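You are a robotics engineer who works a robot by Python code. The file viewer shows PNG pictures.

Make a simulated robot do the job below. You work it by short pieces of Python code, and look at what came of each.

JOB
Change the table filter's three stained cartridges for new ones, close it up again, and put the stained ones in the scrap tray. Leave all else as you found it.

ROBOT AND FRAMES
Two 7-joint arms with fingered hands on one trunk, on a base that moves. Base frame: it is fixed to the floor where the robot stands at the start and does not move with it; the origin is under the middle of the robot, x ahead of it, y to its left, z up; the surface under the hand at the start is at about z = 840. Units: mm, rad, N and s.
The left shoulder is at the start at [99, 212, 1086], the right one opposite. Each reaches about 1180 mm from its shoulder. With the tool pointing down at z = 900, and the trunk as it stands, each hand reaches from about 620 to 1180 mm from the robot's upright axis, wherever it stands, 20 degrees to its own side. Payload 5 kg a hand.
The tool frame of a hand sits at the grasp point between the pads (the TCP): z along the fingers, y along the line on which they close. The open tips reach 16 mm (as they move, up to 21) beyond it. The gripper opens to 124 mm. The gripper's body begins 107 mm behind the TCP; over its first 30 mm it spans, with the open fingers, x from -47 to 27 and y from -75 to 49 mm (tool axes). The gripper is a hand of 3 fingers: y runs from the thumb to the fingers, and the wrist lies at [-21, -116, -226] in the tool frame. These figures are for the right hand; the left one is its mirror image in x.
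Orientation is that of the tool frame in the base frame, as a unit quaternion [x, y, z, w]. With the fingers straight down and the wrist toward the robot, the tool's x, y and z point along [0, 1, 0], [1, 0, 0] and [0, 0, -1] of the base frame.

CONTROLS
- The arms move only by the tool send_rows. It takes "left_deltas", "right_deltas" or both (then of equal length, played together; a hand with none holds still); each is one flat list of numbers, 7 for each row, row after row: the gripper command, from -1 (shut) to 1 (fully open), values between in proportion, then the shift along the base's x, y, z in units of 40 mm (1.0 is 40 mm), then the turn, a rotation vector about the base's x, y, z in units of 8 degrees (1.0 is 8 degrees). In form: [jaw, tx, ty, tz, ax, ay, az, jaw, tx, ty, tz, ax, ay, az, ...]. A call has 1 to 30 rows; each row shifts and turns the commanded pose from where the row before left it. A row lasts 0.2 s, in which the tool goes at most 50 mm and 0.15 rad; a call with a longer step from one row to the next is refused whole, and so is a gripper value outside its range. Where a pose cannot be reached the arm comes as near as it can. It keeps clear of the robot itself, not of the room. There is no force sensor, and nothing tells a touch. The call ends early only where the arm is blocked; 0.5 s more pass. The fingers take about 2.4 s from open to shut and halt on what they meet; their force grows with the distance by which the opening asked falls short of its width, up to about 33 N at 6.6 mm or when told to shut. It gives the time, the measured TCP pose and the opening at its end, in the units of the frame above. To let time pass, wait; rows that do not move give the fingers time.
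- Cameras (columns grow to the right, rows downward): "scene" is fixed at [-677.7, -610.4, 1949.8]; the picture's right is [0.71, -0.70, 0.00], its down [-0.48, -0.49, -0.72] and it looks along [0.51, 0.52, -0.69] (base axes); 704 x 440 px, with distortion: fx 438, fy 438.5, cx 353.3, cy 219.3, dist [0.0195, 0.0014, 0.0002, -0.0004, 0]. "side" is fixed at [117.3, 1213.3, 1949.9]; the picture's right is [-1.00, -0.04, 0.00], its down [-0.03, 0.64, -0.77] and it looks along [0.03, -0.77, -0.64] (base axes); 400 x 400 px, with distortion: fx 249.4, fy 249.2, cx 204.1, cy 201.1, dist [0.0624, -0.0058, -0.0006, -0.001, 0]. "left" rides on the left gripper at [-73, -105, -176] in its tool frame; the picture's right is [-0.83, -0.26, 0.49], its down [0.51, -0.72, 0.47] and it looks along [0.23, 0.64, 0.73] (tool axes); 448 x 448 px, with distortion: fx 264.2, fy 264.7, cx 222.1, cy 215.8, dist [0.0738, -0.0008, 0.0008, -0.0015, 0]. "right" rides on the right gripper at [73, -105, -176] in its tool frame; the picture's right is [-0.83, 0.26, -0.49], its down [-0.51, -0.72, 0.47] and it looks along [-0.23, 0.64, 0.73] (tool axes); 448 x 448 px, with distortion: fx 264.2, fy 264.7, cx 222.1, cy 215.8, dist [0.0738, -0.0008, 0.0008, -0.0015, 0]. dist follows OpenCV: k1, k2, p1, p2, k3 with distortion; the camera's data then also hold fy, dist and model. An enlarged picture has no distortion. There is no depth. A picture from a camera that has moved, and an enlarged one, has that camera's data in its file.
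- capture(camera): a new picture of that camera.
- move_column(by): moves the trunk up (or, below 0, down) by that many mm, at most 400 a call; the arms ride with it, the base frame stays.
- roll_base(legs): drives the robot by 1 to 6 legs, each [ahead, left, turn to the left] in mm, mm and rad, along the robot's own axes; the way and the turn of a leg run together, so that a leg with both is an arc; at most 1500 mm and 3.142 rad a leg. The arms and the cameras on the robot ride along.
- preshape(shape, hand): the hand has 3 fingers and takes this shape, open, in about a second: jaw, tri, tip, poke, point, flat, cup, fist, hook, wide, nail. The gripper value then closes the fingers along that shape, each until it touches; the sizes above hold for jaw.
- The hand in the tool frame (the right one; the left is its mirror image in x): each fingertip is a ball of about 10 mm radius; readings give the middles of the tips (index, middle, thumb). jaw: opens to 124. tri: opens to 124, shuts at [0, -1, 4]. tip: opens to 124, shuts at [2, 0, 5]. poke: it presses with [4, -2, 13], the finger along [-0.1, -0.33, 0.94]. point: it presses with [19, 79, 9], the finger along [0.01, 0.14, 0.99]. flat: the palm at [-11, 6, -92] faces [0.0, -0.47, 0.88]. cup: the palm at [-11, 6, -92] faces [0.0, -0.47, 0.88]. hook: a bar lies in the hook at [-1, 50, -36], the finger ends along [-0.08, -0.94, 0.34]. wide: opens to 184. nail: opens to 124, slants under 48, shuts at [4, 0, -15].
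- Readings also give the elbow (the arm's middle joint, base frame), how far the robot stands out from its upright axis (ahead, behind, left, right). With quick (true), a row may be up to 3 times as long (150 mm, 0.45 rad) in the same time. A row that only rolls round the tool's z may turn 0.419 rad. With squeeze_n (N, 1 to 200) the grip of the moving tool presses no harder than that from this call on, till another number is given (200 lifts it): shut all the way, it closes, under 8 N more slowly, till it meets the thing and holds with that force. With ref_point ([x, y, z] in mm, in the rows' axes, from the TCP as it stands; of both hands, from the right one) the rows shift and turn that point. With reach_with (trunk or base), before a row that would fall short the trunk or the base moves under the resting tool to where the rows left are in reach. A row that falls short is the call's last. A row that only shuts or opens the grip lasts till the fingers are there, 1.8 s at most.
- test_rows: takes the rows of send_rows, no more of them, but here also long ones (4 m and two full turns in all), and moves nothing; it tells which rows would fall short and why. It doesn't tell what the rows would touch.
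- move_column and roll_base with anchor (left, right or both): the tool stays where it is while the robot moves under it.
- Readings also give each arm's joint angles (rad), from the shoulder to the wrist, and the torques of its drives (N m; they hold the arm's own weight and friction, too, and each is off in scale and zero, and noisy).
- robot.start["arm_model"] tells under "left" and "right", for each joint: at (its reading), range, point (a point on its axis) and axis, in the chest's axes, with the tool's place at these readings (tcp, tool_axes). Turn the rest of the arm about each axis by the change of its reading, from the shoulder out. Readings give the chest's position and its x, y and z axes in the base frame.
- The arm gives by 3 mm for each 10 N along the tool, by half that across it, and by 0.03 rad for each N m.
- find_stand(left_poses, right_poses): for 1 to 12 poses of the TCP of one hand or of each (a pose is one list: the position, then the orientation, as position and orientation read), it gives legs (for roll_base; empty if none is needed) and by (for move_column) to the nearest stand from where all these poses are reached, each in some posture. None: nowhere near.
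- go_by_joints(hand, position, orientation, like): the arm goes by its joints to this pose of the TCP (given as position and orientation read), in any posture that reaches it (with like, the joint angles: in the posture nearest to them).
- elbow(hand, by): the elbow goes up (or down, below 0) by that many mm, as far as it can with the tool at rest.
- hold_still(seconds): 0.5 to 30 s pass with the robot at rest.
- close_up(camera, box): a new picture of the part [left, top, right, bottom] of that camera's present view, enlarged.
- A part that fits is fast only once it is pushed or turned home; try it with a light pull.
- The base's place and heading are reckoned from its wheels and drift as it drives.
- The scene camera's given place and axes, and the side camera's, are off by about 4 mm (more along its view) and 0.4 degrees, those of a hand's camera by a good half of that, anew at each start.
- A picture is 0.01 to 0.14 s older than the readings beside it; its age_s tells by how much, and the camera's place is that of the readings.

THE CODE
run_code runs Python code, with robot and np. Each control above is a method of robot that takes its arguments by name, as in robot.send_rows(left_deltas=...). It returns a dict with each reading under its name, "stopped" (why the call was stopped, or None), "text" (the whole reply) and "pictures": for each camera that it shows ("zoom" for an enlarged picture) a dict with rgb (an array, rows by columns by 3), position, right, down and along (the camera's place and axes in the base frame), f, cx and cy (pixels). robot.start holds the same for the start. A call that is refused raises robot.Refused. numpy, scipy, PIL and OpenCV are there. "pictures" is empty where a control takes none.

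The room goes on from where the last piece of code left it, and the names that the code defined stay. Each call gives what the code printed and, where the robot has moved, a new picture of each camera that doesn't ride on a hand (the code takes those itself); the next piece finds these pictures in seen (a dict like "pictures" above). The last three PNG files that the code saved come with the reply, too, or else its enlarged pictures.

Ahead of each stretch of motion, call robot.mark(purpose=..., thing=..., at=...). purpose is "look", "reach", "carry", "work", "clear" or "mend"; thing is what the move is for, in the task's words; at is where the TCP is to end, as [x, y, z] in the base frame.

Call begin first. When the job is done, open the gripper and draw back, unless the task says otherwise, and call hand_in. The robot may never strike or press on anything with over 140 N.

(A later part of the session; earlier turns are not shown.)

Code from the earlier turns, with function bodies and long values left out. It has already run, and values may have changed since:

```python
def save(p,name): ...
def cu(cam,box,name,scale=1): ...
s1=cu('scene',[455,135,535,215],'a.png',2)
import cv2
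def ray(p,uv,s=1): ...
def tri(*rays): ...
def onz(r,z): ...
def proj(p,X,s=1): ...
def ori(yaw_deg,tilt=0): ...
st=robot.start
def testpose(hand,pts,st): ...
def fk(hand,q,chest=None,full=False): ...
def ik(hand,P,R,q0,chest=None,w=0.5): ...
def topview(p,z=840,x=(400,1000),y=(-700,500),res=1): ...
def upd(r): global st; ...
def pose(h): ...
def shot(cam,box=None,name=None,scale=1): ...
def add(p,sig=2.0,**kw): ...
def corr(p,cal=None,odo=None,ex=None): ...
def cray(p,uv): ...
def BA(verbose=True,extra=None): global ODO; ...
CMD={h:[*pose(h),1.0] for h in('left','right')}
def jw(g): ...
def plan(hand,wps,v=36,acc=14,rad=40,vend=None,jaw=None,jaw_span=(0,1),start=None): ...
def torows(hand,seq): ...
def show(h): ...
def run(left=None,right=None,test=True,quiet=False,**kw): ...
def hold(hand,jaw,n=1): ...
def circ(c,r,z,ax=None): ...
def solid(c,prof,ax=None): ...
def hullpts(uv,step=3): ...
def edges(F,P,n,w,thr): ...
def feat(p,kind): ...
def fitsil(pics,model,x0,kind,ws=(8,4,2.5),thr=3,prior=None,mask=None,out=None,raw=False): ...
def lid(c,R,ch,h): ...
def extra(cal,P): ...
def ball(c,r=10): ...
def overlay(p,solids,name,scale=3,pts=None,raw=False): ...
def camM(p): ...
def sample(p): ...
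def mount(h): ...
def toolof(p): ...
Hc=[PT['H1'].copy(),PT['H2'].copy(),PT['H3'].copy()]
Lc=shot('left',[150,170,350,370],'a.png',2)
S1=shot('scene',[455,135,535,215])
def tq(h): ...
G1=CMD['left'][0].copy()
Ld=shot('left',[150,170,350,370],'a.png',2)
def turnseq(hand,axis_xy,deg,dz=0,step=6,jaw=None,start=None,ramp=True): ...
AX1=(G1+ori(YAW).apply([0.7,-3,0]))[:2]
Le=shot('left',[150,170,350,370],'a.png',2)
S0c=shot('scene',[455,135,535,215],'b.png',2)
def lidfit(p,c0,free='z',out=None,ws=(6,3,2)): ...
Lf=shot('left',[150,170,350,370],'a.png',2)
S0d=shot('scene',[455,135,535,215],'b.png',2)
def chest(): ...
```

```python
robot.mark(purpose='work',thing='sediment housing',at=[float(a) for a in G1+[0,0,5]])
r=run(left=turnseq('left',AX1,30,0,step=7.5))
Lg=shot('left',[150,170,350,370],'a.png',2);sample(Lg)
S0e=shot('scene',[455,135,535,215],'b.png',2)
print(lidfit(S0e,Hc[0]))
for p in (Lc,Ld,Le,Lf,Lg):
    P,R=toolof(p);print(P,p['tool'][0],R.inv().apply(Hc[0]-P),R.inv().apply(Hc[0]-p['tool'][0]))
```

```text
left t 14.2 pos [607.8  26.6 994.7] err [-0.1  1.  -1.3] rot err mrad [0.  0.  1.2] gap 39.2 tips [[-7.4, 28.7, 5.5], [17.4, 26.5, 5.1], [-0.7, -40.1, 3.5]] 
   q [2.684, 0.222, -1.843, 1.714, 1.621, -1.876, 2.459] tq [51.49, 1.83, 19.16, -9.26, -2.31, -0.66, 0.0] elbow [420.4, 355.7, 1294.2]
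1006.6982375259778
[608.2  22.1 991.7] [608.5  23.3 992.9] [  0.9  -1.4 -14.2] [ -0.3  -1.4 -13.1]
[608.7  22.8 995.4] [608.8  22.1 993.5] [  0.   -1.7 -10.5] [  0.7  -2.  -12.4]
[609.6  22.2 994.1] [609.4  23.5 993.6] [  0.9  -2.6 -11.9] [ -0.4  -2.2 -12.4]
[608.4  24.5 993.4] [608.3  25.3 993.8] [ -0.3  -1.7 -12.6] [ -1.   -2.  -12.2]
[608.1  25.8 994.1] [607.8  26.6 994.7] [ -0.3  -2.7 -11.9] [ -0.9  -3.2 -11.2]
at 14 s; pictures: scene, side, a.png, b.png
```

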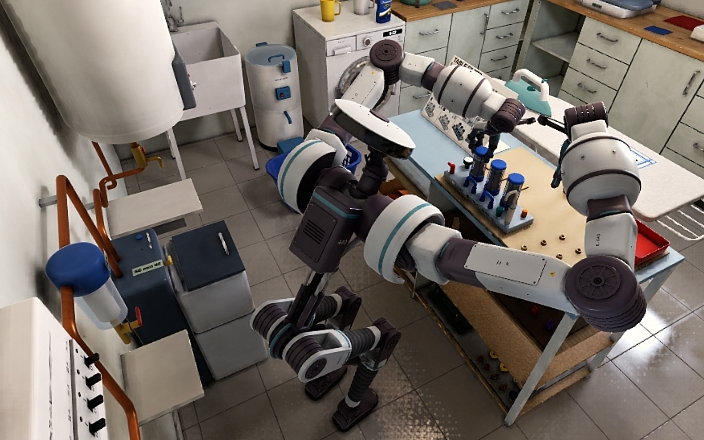

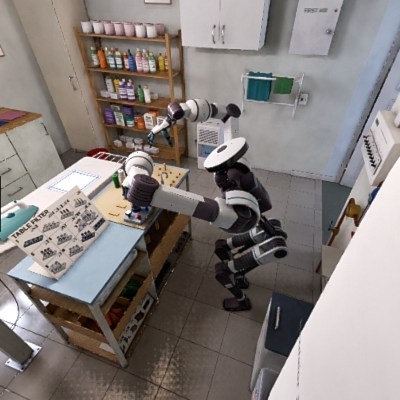

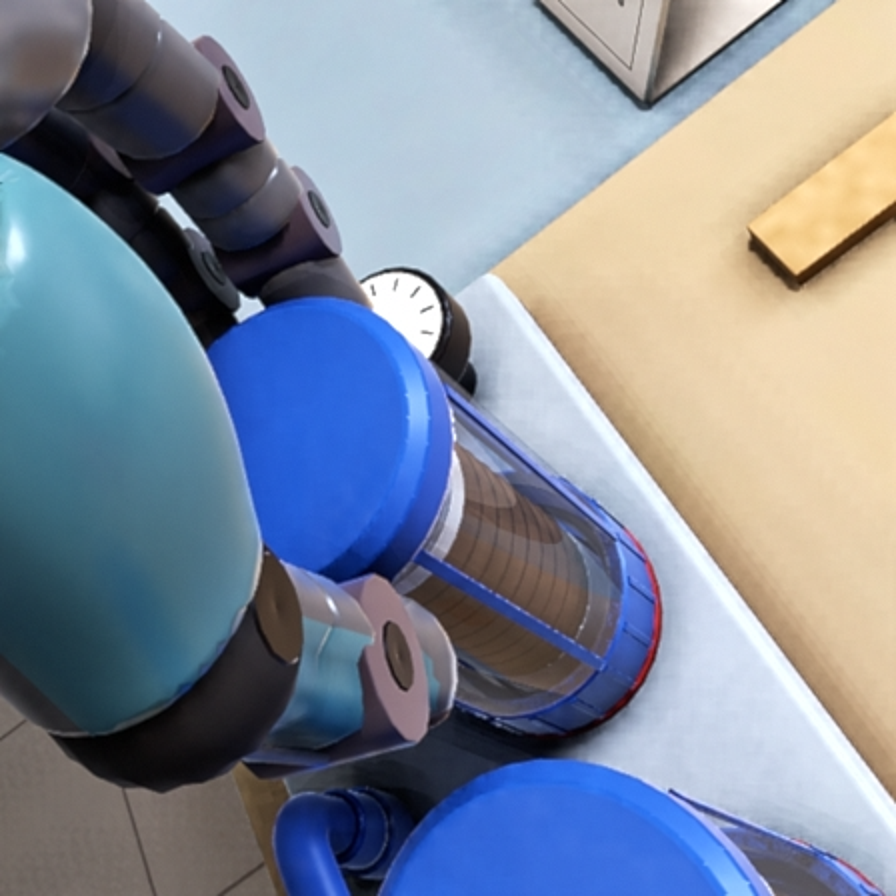

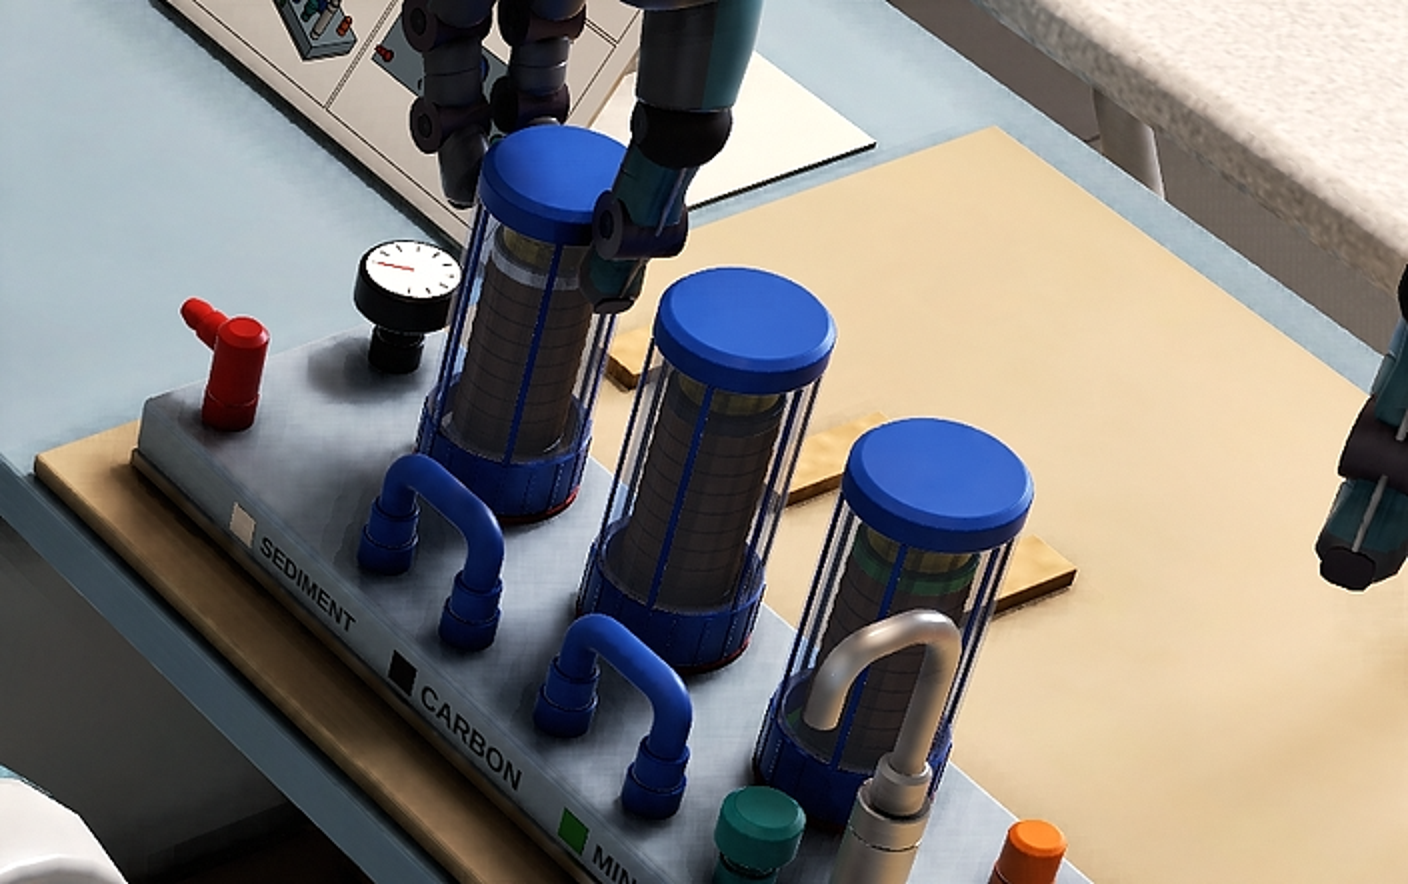

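```python
def yawof(R): 
    y=R.apply([0,1,0]);return np.degrees(np.arctan2(y[1],y[0]))
def rollsteps(d,mx,acc=6):
    s=np.sign(d);d=abs(d);n=1
    while True:
        w=np.minimum(np.minimum(np.arange(1,n+1),np.arange(n,0,-1))*acc,mx)
        if w.sum()>=d: return s*w*d/w.sum()
        n+=1
def rewind(hand,y0,y1,pend,lift,jaw,start=None):
    """open hand: rise while starting to roll, roll, sink while ending the roll"""
    p0=(CMD[hand] if start is None else start)[0];pend=np.array(pend,float);s=np.sign(y1-y0);top=pend+[0,0,lift]
    out=[(p0+(top-p0)*.5,ori(y0+s*3),jaw),(top,ori(y0+s*11),jaw)]
    d=(y1-s*11)-(y0+s*11);n=int(np.ceil((abs(d)-28)/21));w=np.r_[14,np.full(n,(abs(d)-28)/n),14]
    for y in y0+s*11+s*np.cumsum(w): out.append((top,ori(y),jaw))
    out+=[(pend+[0,0,lift*.45],ori(y1-s*3),jaw),(pend,ori(y1),jaw)]
    return out
def twist(hand,y0,y1,dz0=0,dz1=0,mx=14,start=None):
    p0,_,j=CMD[hand] if start is None else start
    w=rollsteps(y1-y0,mx,4);out=[];y=y0;n=len(w)
    for k,a in enumerate(w):
        y+=a;out.append((p0+[0,0,dz0*min(1,(k+1)/2)+dz1*max(0,(k-n+3)/2)],ori(y),j))
    return out
print(yawof(CMD['left'][1]))
A1=np.array([607.0,22.6,992.5])
robot.mark(purpose='work',thing='sediment housing',at=[float(a) for a in A1])
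s=hold('left',jw(65))+rewind('left',63,-165,A1,18,jw(65))
r=run(left=s)
Lh=shot('left',None,'a.png',2);sample(Lh)
S0f=shot('scene',[455,135,535,215],'b.png',2)
P,R=toolof(Lh);print(P,R.inv().apply(Hc[0]-P))
```

```text
63.0
left t 19.0 pos [605.4  25.1 994.5] err [-1.6  2.5  2. ] rot err mrad [ 0.   0.  -5.2] gap 64.8 tips [[-9.6, 42.5, 4.6], [16.0, 43.1, 5.3], [-0.2, -43.9, 2.7]] 
   q [2.29, 0.276, -1.415, 1.279, 2.255, -1.909, -1.695] tq [51.58, -2.74, 16.09, -0.03, 1.61, 0.42, -0.24] elbow [463.6, 380.0, 1131.9]
[607.   24.2 993.1] [  0.8   0.1 -12.9]
at 19 s; pictures: scene, side, a.png, b.png
```

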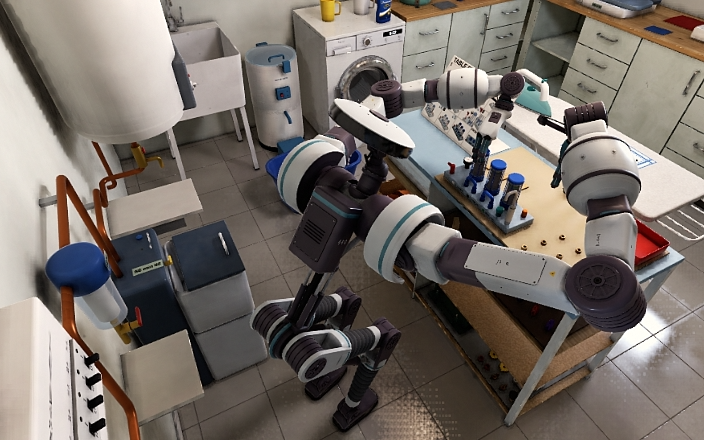

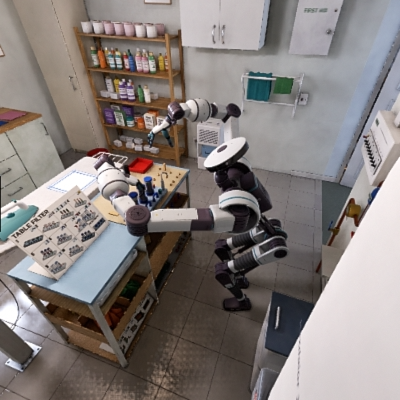

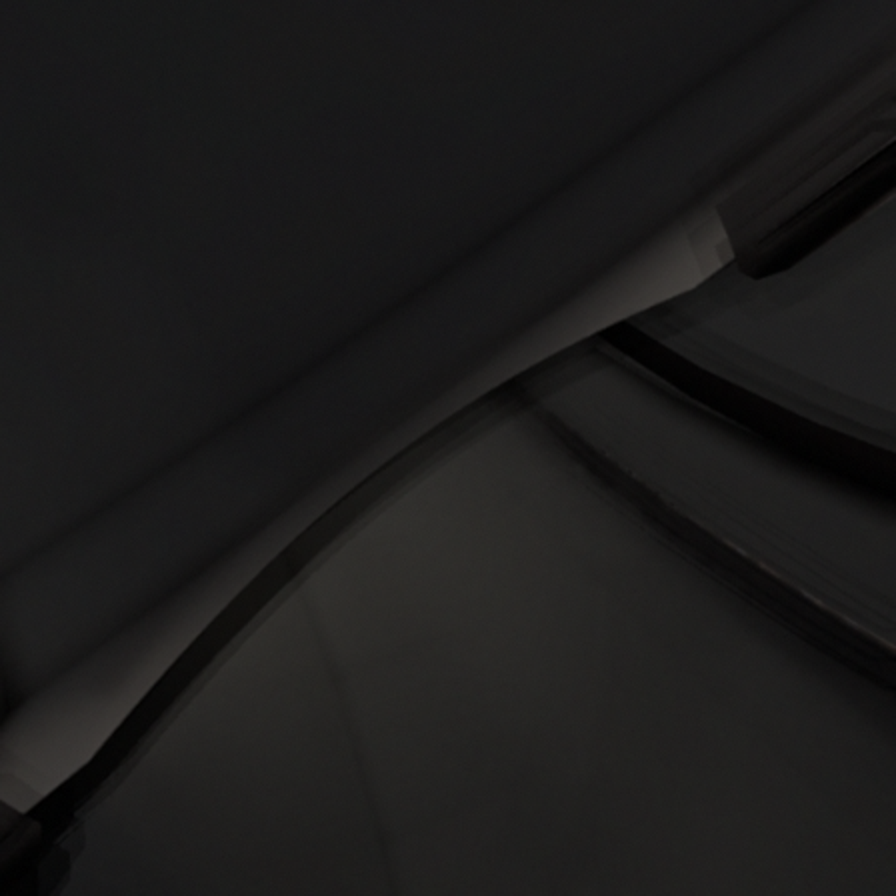

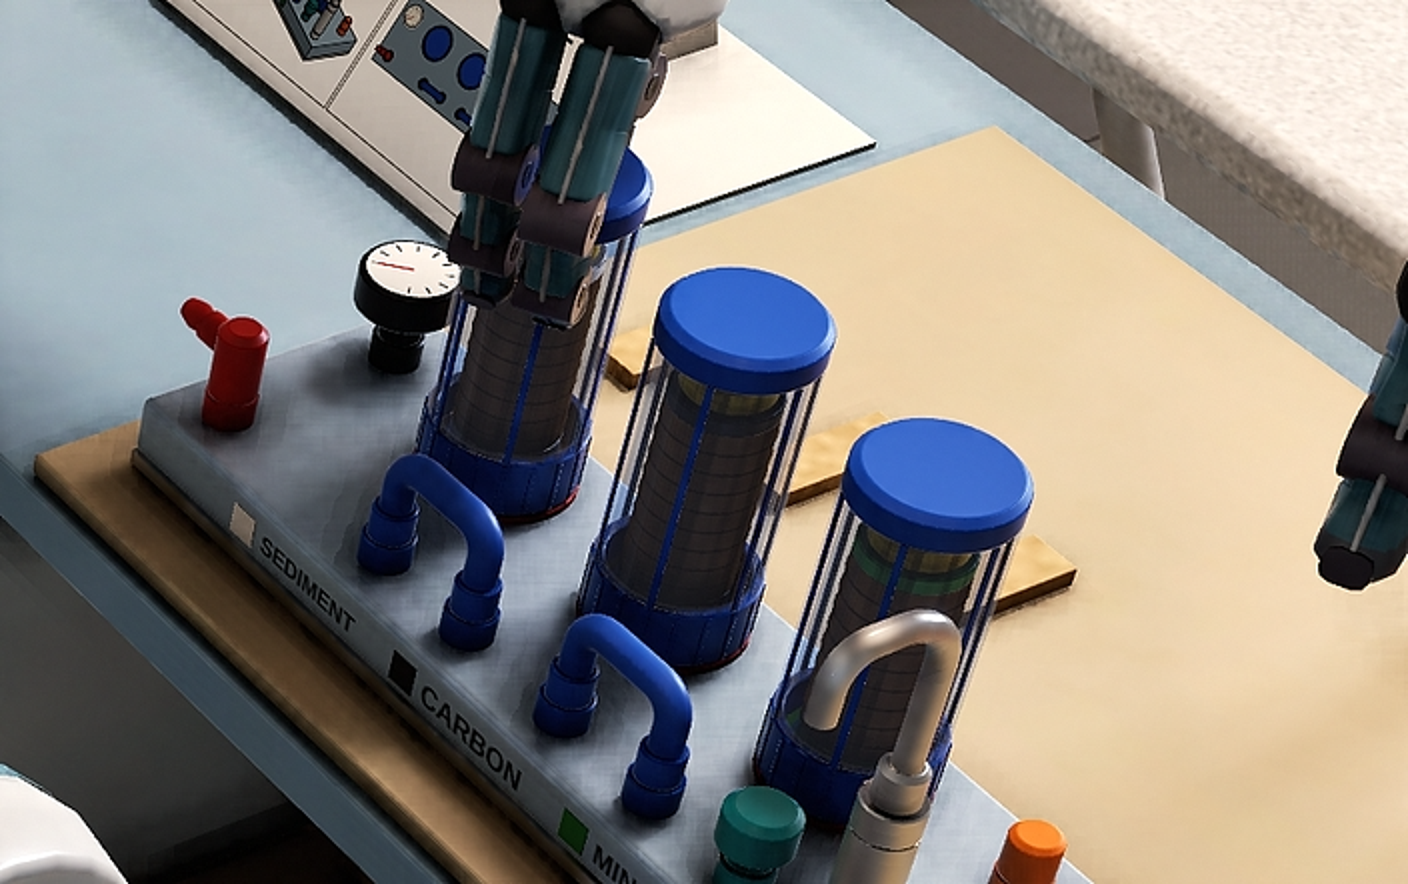

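```python
robot.mark(purpose='work',thing='sediment housing',at=[float(a) for a in A1+[0,0,3.5]])
s=hold('left',-1);s+=twist('left',-165,-60,2,1.5,mx=12,start=s[-1])
r=run(left=s,squeeze_n=25)
Li=shot('left',[150,170,350,370],'a.png',2);sample(Li)
S0g=shot('scene',[455,135,535,215],'b.png',2)
P,R=toolof(Li);print(P,R.inv().apply(Hc[0]-P),lidfit(S0g,Hc[0]+[0,0,2]))
```

```text
left t 22.6 pos [605.1  22.8 994.8] err [-1.9  0.2 -1.2] rot err mrad [-1.6  5.8  0.3] gap 45.9 tips [[-8.6, 32.9, 5.0], [15.3, 32.3, 4.1], [-2.2, -34.4, 4.3]] 
   q [2.524, 0.63, -1.689, 1.862, 1.721, -0.934, 0.211] tq [49.5, -4.39, 21.88, -7.55, -0.59, 3.5, -0.21] elbow [382.0, 537.0, 1210.6]
[606.   23.3 995.8] [  1.    0.5 -10.2] 1007.6849853878441
at 23 s; pictures: scene, side, a.png, b.png
```

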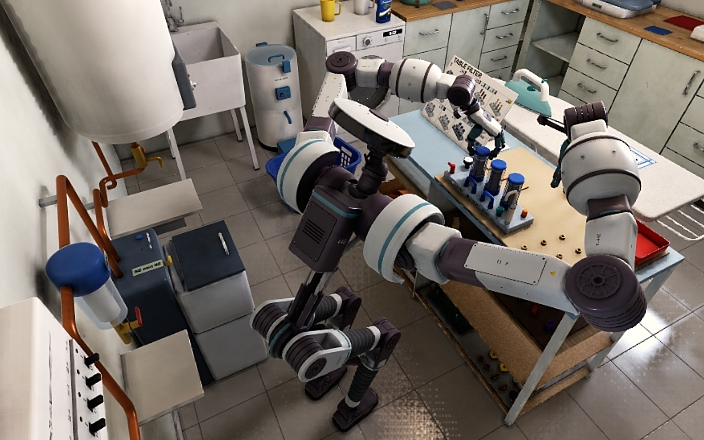

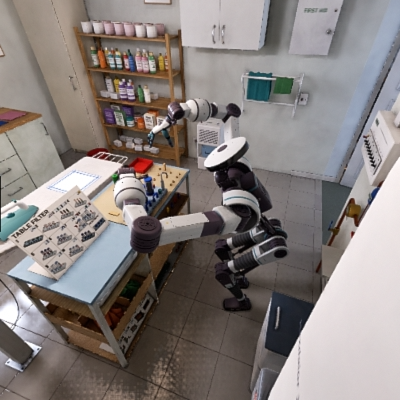

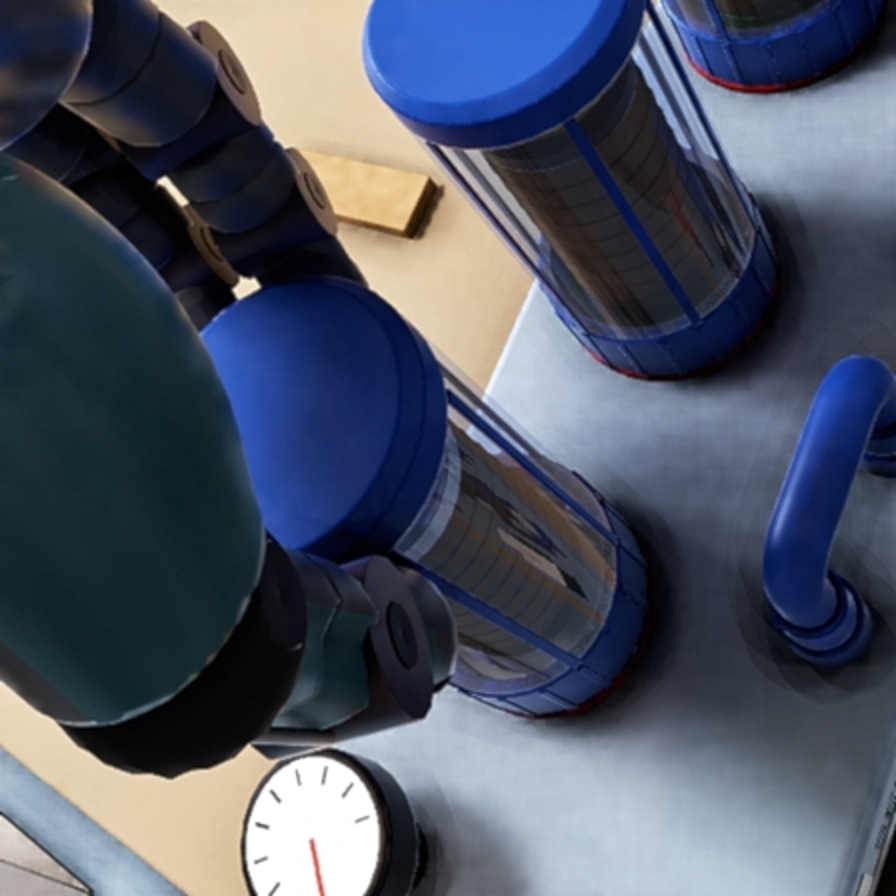

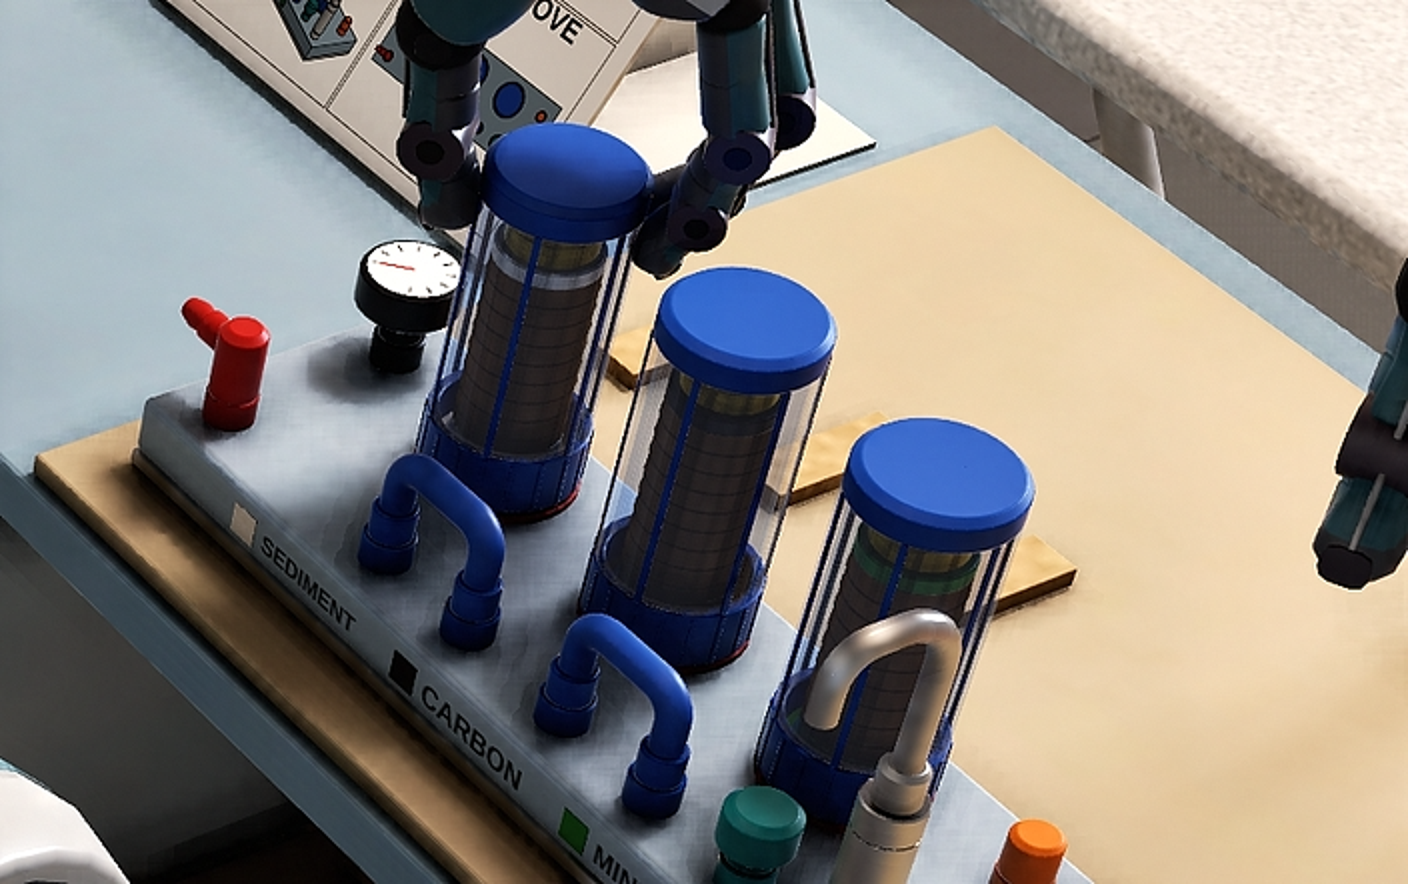

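```python
for i in (1,2): print(lidfit(S0g,Hc[i],'xy')-Hc[i][:2],lidfit(S0f,Hc[i],'xy')-Hc[i][:2])
def shift(pa,pb,box):
    a=cv2.cvtColor(pa['rgb'],cv2.COLOR_RGB2GRAY).astype(np.float32);b=cv2.cvtColor(pb['rgb'],cv2.COLOR_RGB2GRAY).astype(np.float32)
    l,t,r_,bo=box;W=np.array([[1,0,l],[0,1,t]],np.float32)
    cc,W=cv2.findTransformECC(a[t:bo,l:r_],b,W,cv2.MOTION_TRANSLATION,(3,100,1e-5),None,3)
    return np.round([W[0,2]-l,W[1,2]-t],2),round(cc,3)
for nm,b in dict(red=(80,140,145,225),upipe=(170,240,260,330),orange=(490,405,540,440),mat=(470,50,530,100),tap=(420,370,470,440)).items(): print(nm,shift(S0f,S0g,b),shift(S1,S0f,b))
robot.mark(purpose='work',thing='sediment housing',at=[float(a) for a in A1+[0,0,5.5]])
r=run(left=twist('left',-60,35,1,1,mx=12))
Lj=shot('left',[150,170,350,370],'a.png',2);sample(Lj)
S0h=shot('scene',[455,135,535,215],'b.png',2)
P,R=toolof(Lj);print(P,R.inv().apply(Hc[0]-P),lidfit(S0h,Hc[0]+[0,0,3]))
```

```text
[ 0.3 -0.2] [ 0.1 -0.1]
[ 0.3 -0.1] [ 0. -0.]
red (array([-0.2, -0.6], dtype=float32), 0.905) (array([ 0.5, -0.1], dtype=float32), 0.904)
upipe (array([0.6, 0.6], dtype=float32), 0.896) (array([ 0.1, -0.2], dtype=float32), 0.98)
orange (array([ 0.2, -0.1], dtype=float32), 0.999) (array([ 0., -0.], dtype=float32), 1.0)
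mat (array([-0. ,  0.1], dtype=float32), 0.999) (array([-0. ,  0.1], dtype=float32), 0.999)
tap (array([ 0.2, -0.1], dtype=float32), 0.996) (array([ 0. , -0.1], dtype=float32), 0.998)
left t 24.9 pos [606.8  22.8 996.6] err [-0.2  0.2 -1.4] rot err mrad [-3.7 -7.1 -0.5] gap 43.8 tips [[-8.9, 32.2, 4.4], [16.0, 30.6, 4.9], [2.3, -35.5, 4.1]] 
   q [2.646, 0.333, -1.77, 1.868, 1.389, -1.726, 2.072] tq [46.91, 0.44, 17.9, -9.18, -2.44, -0.48, -0.13] elbow [415.7, 403.1, 1277.1]
[606.8  21.  996.6] [ 1.7  1.6 -9.4] 1008.5829628109436
at 25 s; pictures: scene, side, a.png, b.png
```

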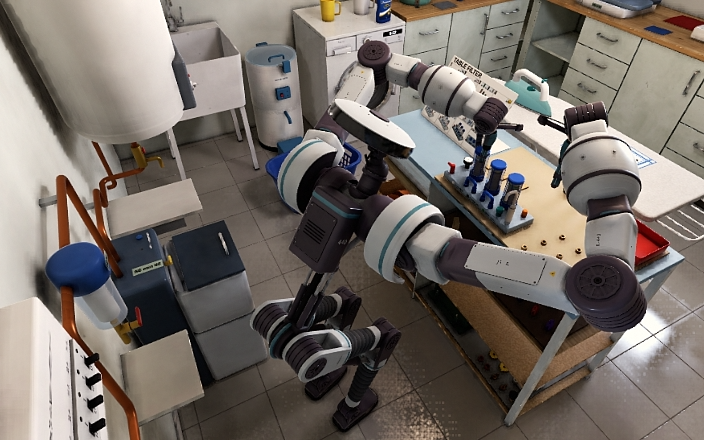

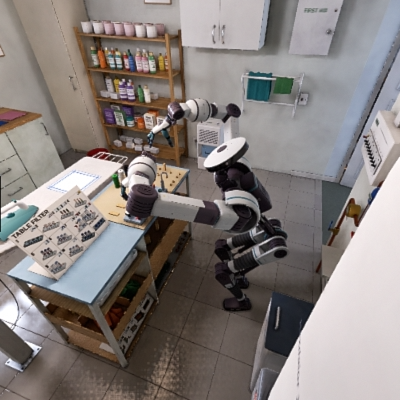

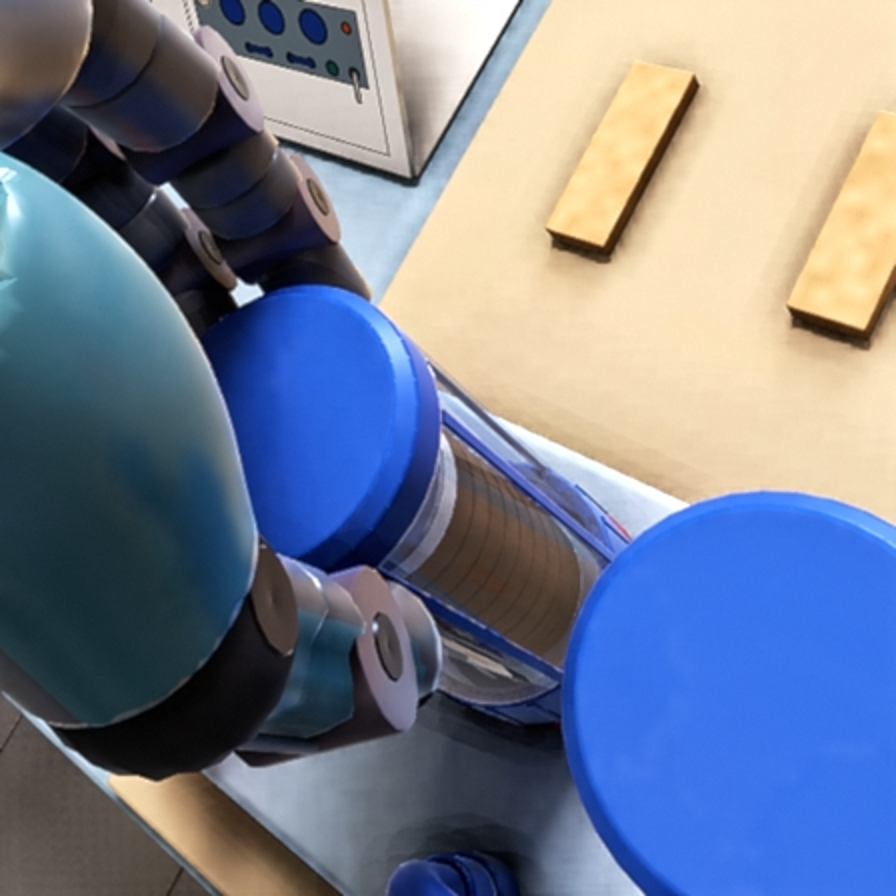

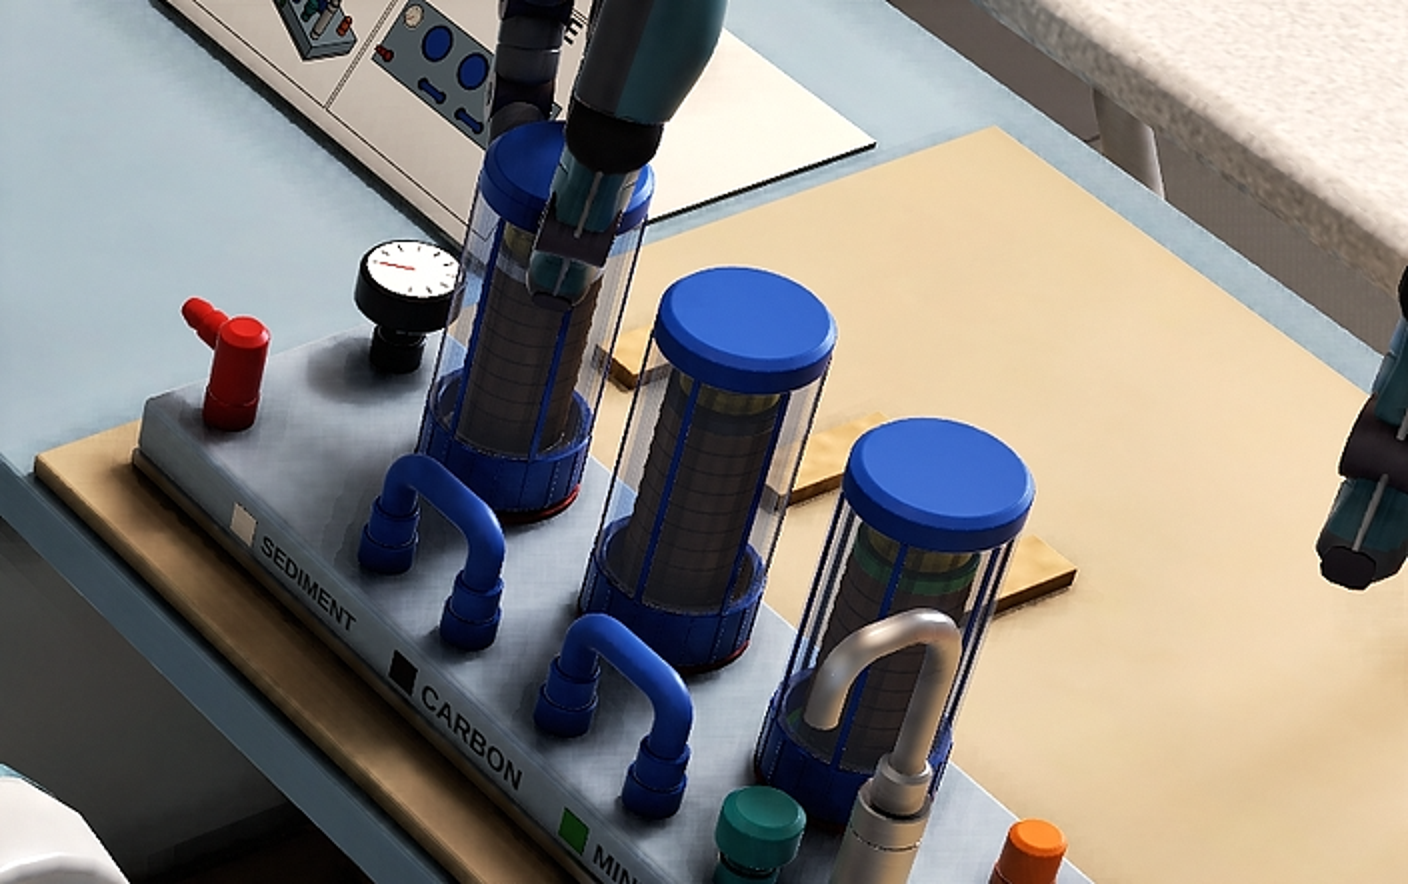

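```python
def backroll(hand,y0,y1,pend,jaw,start=None):
    p0=(CMD[hand] if start is None else start)[0];pend=np.array(pend,float);s=np.sign(y1-y0)
    out=[(pend,ori(y0+s*7),jaw)];y=y0+s*7
    d=y1-y;n=int(np.ceil((abs(d)-21)/21));w=np.r_[14,np.full(n,(abs(d)-21)/n),7]
    for a in w: y+=s*a;out.append((pend,ori(y),jaw))
    return out
def chain(hand,*fs):
    s=[]
    for f in fs: s+=f(s[-1] if s else CMD[hand])
    return s
def grip(j): return lambda c:[(c[0],c[1],j)]
A1=np.array([607.3,22.8,992.5])
robot.mark(purpose='work',thing='sediment housing',at=[float(a) for a in A1+[0,0,7]])
s=chain('left',lambda c:twist('left',35,60,start=c),grip(jw(64)),lambda c:backroll('left',60,-60,A1+[0,0,2.5],jw(64),c),grip(-1),lambda c:twist('left',-60,60,2.5,2,mx=13,start=c))
print(len(s))
r=run(left=s)
Lk=shot('left',[150,170,350,370],'a.png',2);sample(Lk)
S0i=shot('scene',[455,135,535,215],'b.png',2)
P,R=toolof(Lk);print(P,R.inv().apply(Hc[0]-P),lidfit(S0i,Hc[0]+[0,0,5]))
```

```text
27
left t 32.6 pos [605.   24.6 997.5] err [-2.3  1.8 -2. ] rot err mrad [-1.  -3.9 -4.7] gap 41.6 tips [[-7.7, 32.1, 4.4], [15.8, 30.7, 4.3], [2.7, -36.0, 3.8]] 
   q [2.667, 0.232, -1.817, 1.73, 1.581, -1.881, 2.416] tq [50.41, 1.22, 18.85, -11.47, -2.88, 0.35, 0.26] elbow [421.2, 357.1, 1291.3]
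[606.1  23.3 998.1] [-0.9  0.6 -7.8] 1009.8896310752906
at 33 s; pictures: scene, side, a.png, b.png
```

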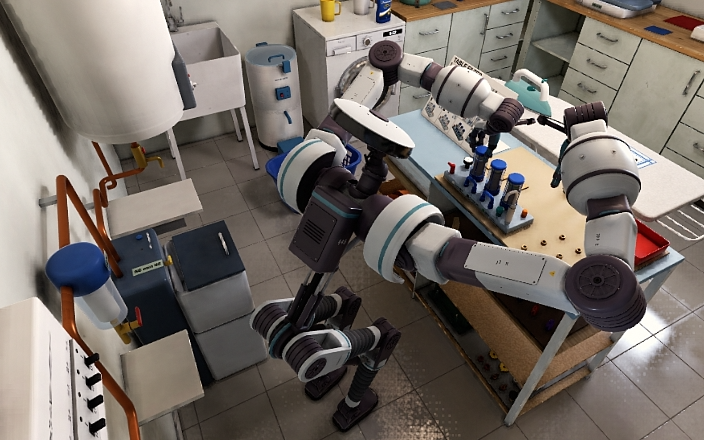

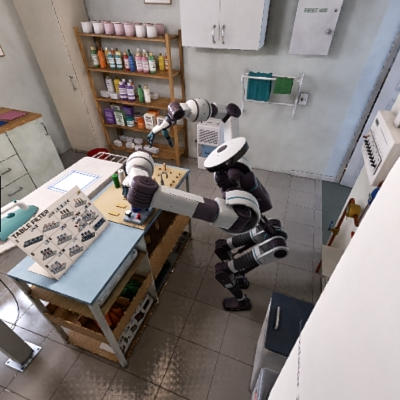

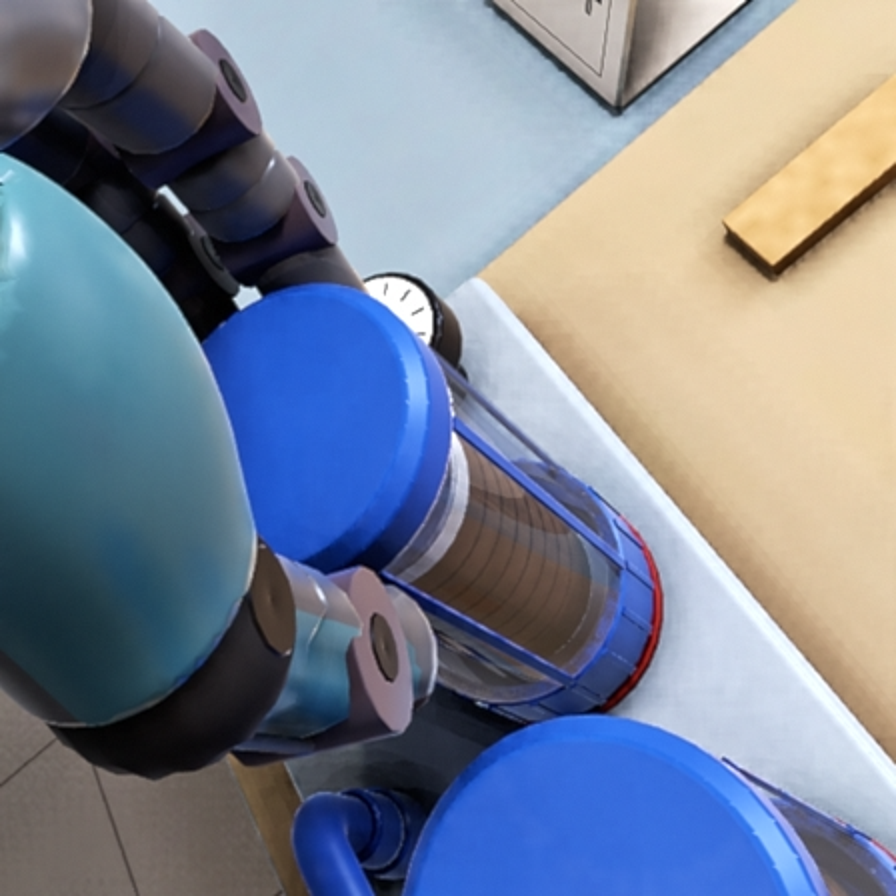

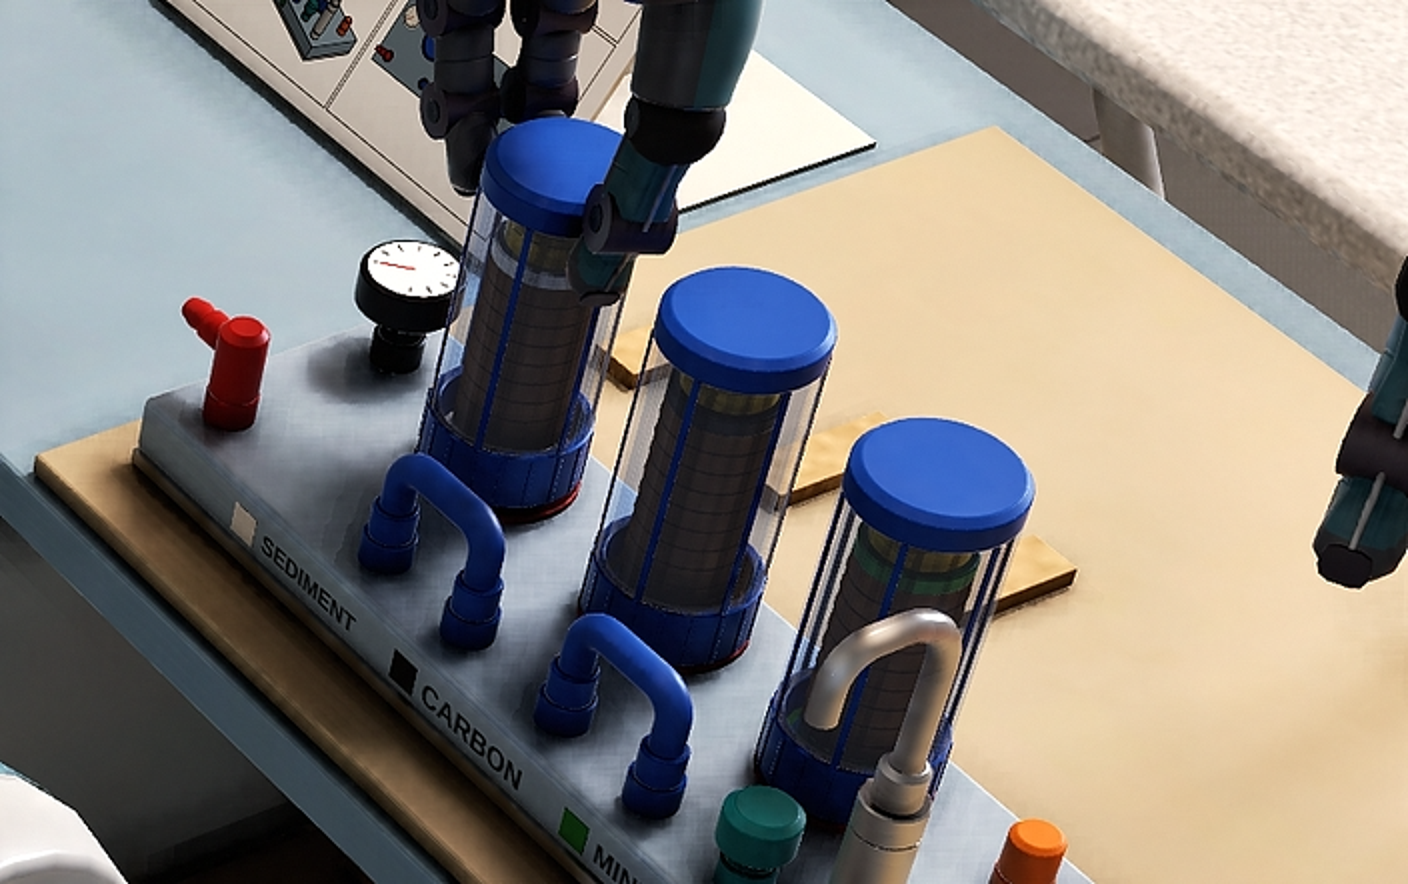

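```python
robot.mark(purpose='work',thing='sediment housing',at=[float(a) for a in A1+[0,0,9]])
s=chain('left',grip(jw(64)),lambda c:backroll('left',60,-62,A1+[0,0,3.5],jw(64),c),grip(-1),lambda c:twist('left',-62,62,3,2.5,mx=13,start=c))
r=run(left=s)
Lk=shot('left',[150,170,350,370],'a.png',2);sample(Lk)
S0j=shot('scene',[455,135,535,215],'b.png',2)
P,R=toolof(Lk);print(P,R.inv().apply(Hc[0]-P),lidfit(S0j,Hc[0]+[0,0,6]))
```

```text
left t 39.7 pos [606.3  23.  999. ] err [-1.   0.2 -2.5] rot err mrad [-0.5 -1.9 -8.5] gap 42.5 tips [[-9.2, 32.2, 5.4], [15.9, 29.2, 5.7], [1.5, -36.0, 4.4]] 
   q [2.66, 0.23, -1.803, 1.721, 1.587, -1.904, 2.438] tq [51.99, 1.98, 19.86, -11.4, -3.37, 0.37, 0.27] elbow [425.1, 358.6, 1283.8]
[605.3  24.2 998.1] [-2.   0.2 -7.8] 1011.0295180652535
at 40 s; pictures: scene, side, a.png, b.png
```

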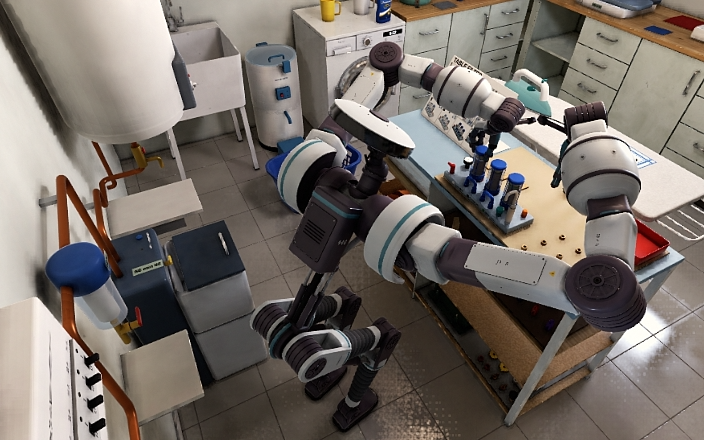

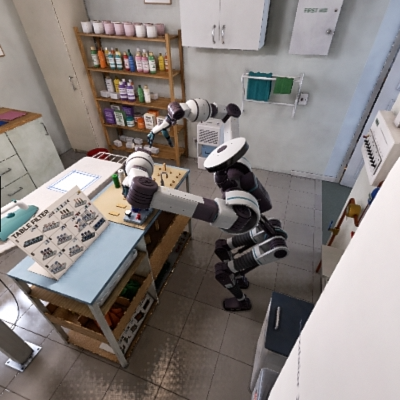

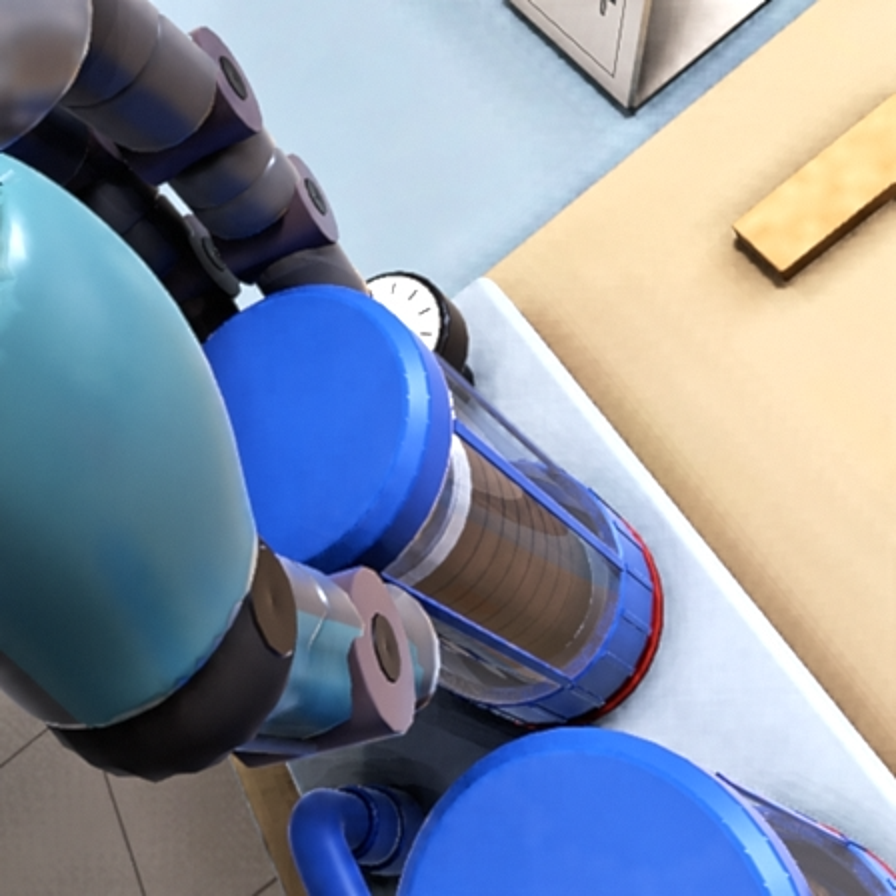

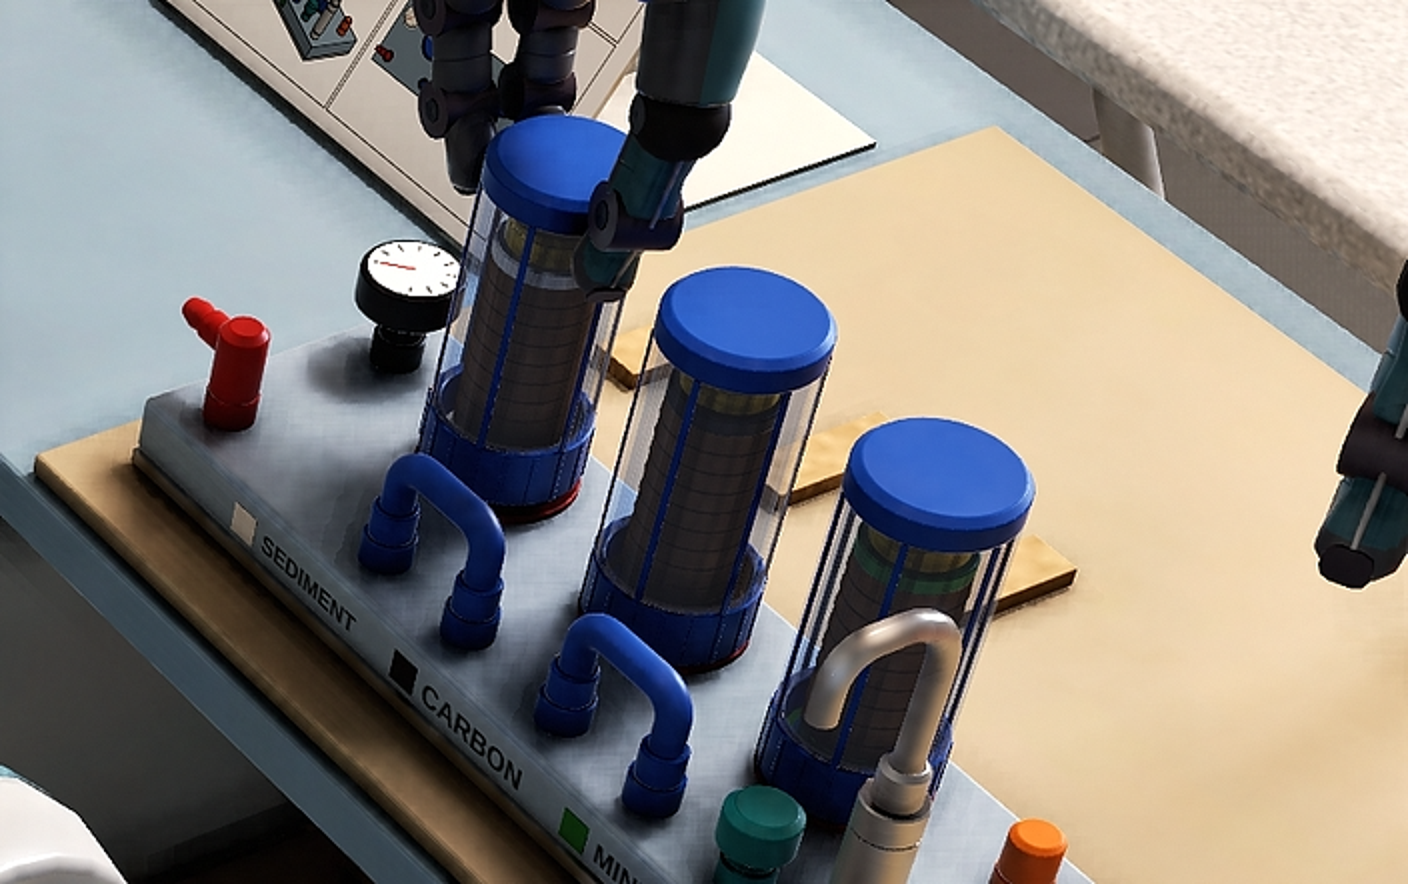

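```python
robot.mark(purpose='work',thing='sediment housing',at=[float(a) for a in A1+[0,0,10]])
s=chain('left',grip(jw(64)),lambda c:backroll('left',62,-62,A1+[0,0,4.5],jw(64),c),grip(-1),lambda c:twist('left',-62,62,3,2.5,mx=13,start=c))
r=run(left=s)
Lk=shot('left',[150,170,350,370],'a.png',2);sample(Lk)
S0k=shot('scene',[455,135,535,215],'b.png',2)
P,R=toolof(Lk);print(P,R.inv().apply(Hc[0]-P),lidfit(S0k,Hc[0]+[0,0,7]))
```

```text
left t 46.4 pos [ 605.9   24.1 1001.4] err [-1.4  1.3 -1.1] rot err mrad [-4.4 -1.  -2.2] gap 43.6 tips [[-8.1, 32.1, 5.1], [15.9, 29.2, 5.7], [2.0, -37.0, 4.1]] 
   q [2.667, 0.229, -1.815, 1.717, 1.599, -1.892, 2.44] tq [48.42, 0.46, 17.71, -8.27, -1.7, -0.38, 0.06] elbow [418.7, 356.8, 1293.6]
[ 606.7   24.5 1001.3] [-0.9 -0.8 -4.6] 1011.8982692930463
at 46 s; pictures: scene, side, a.png, b.png
```

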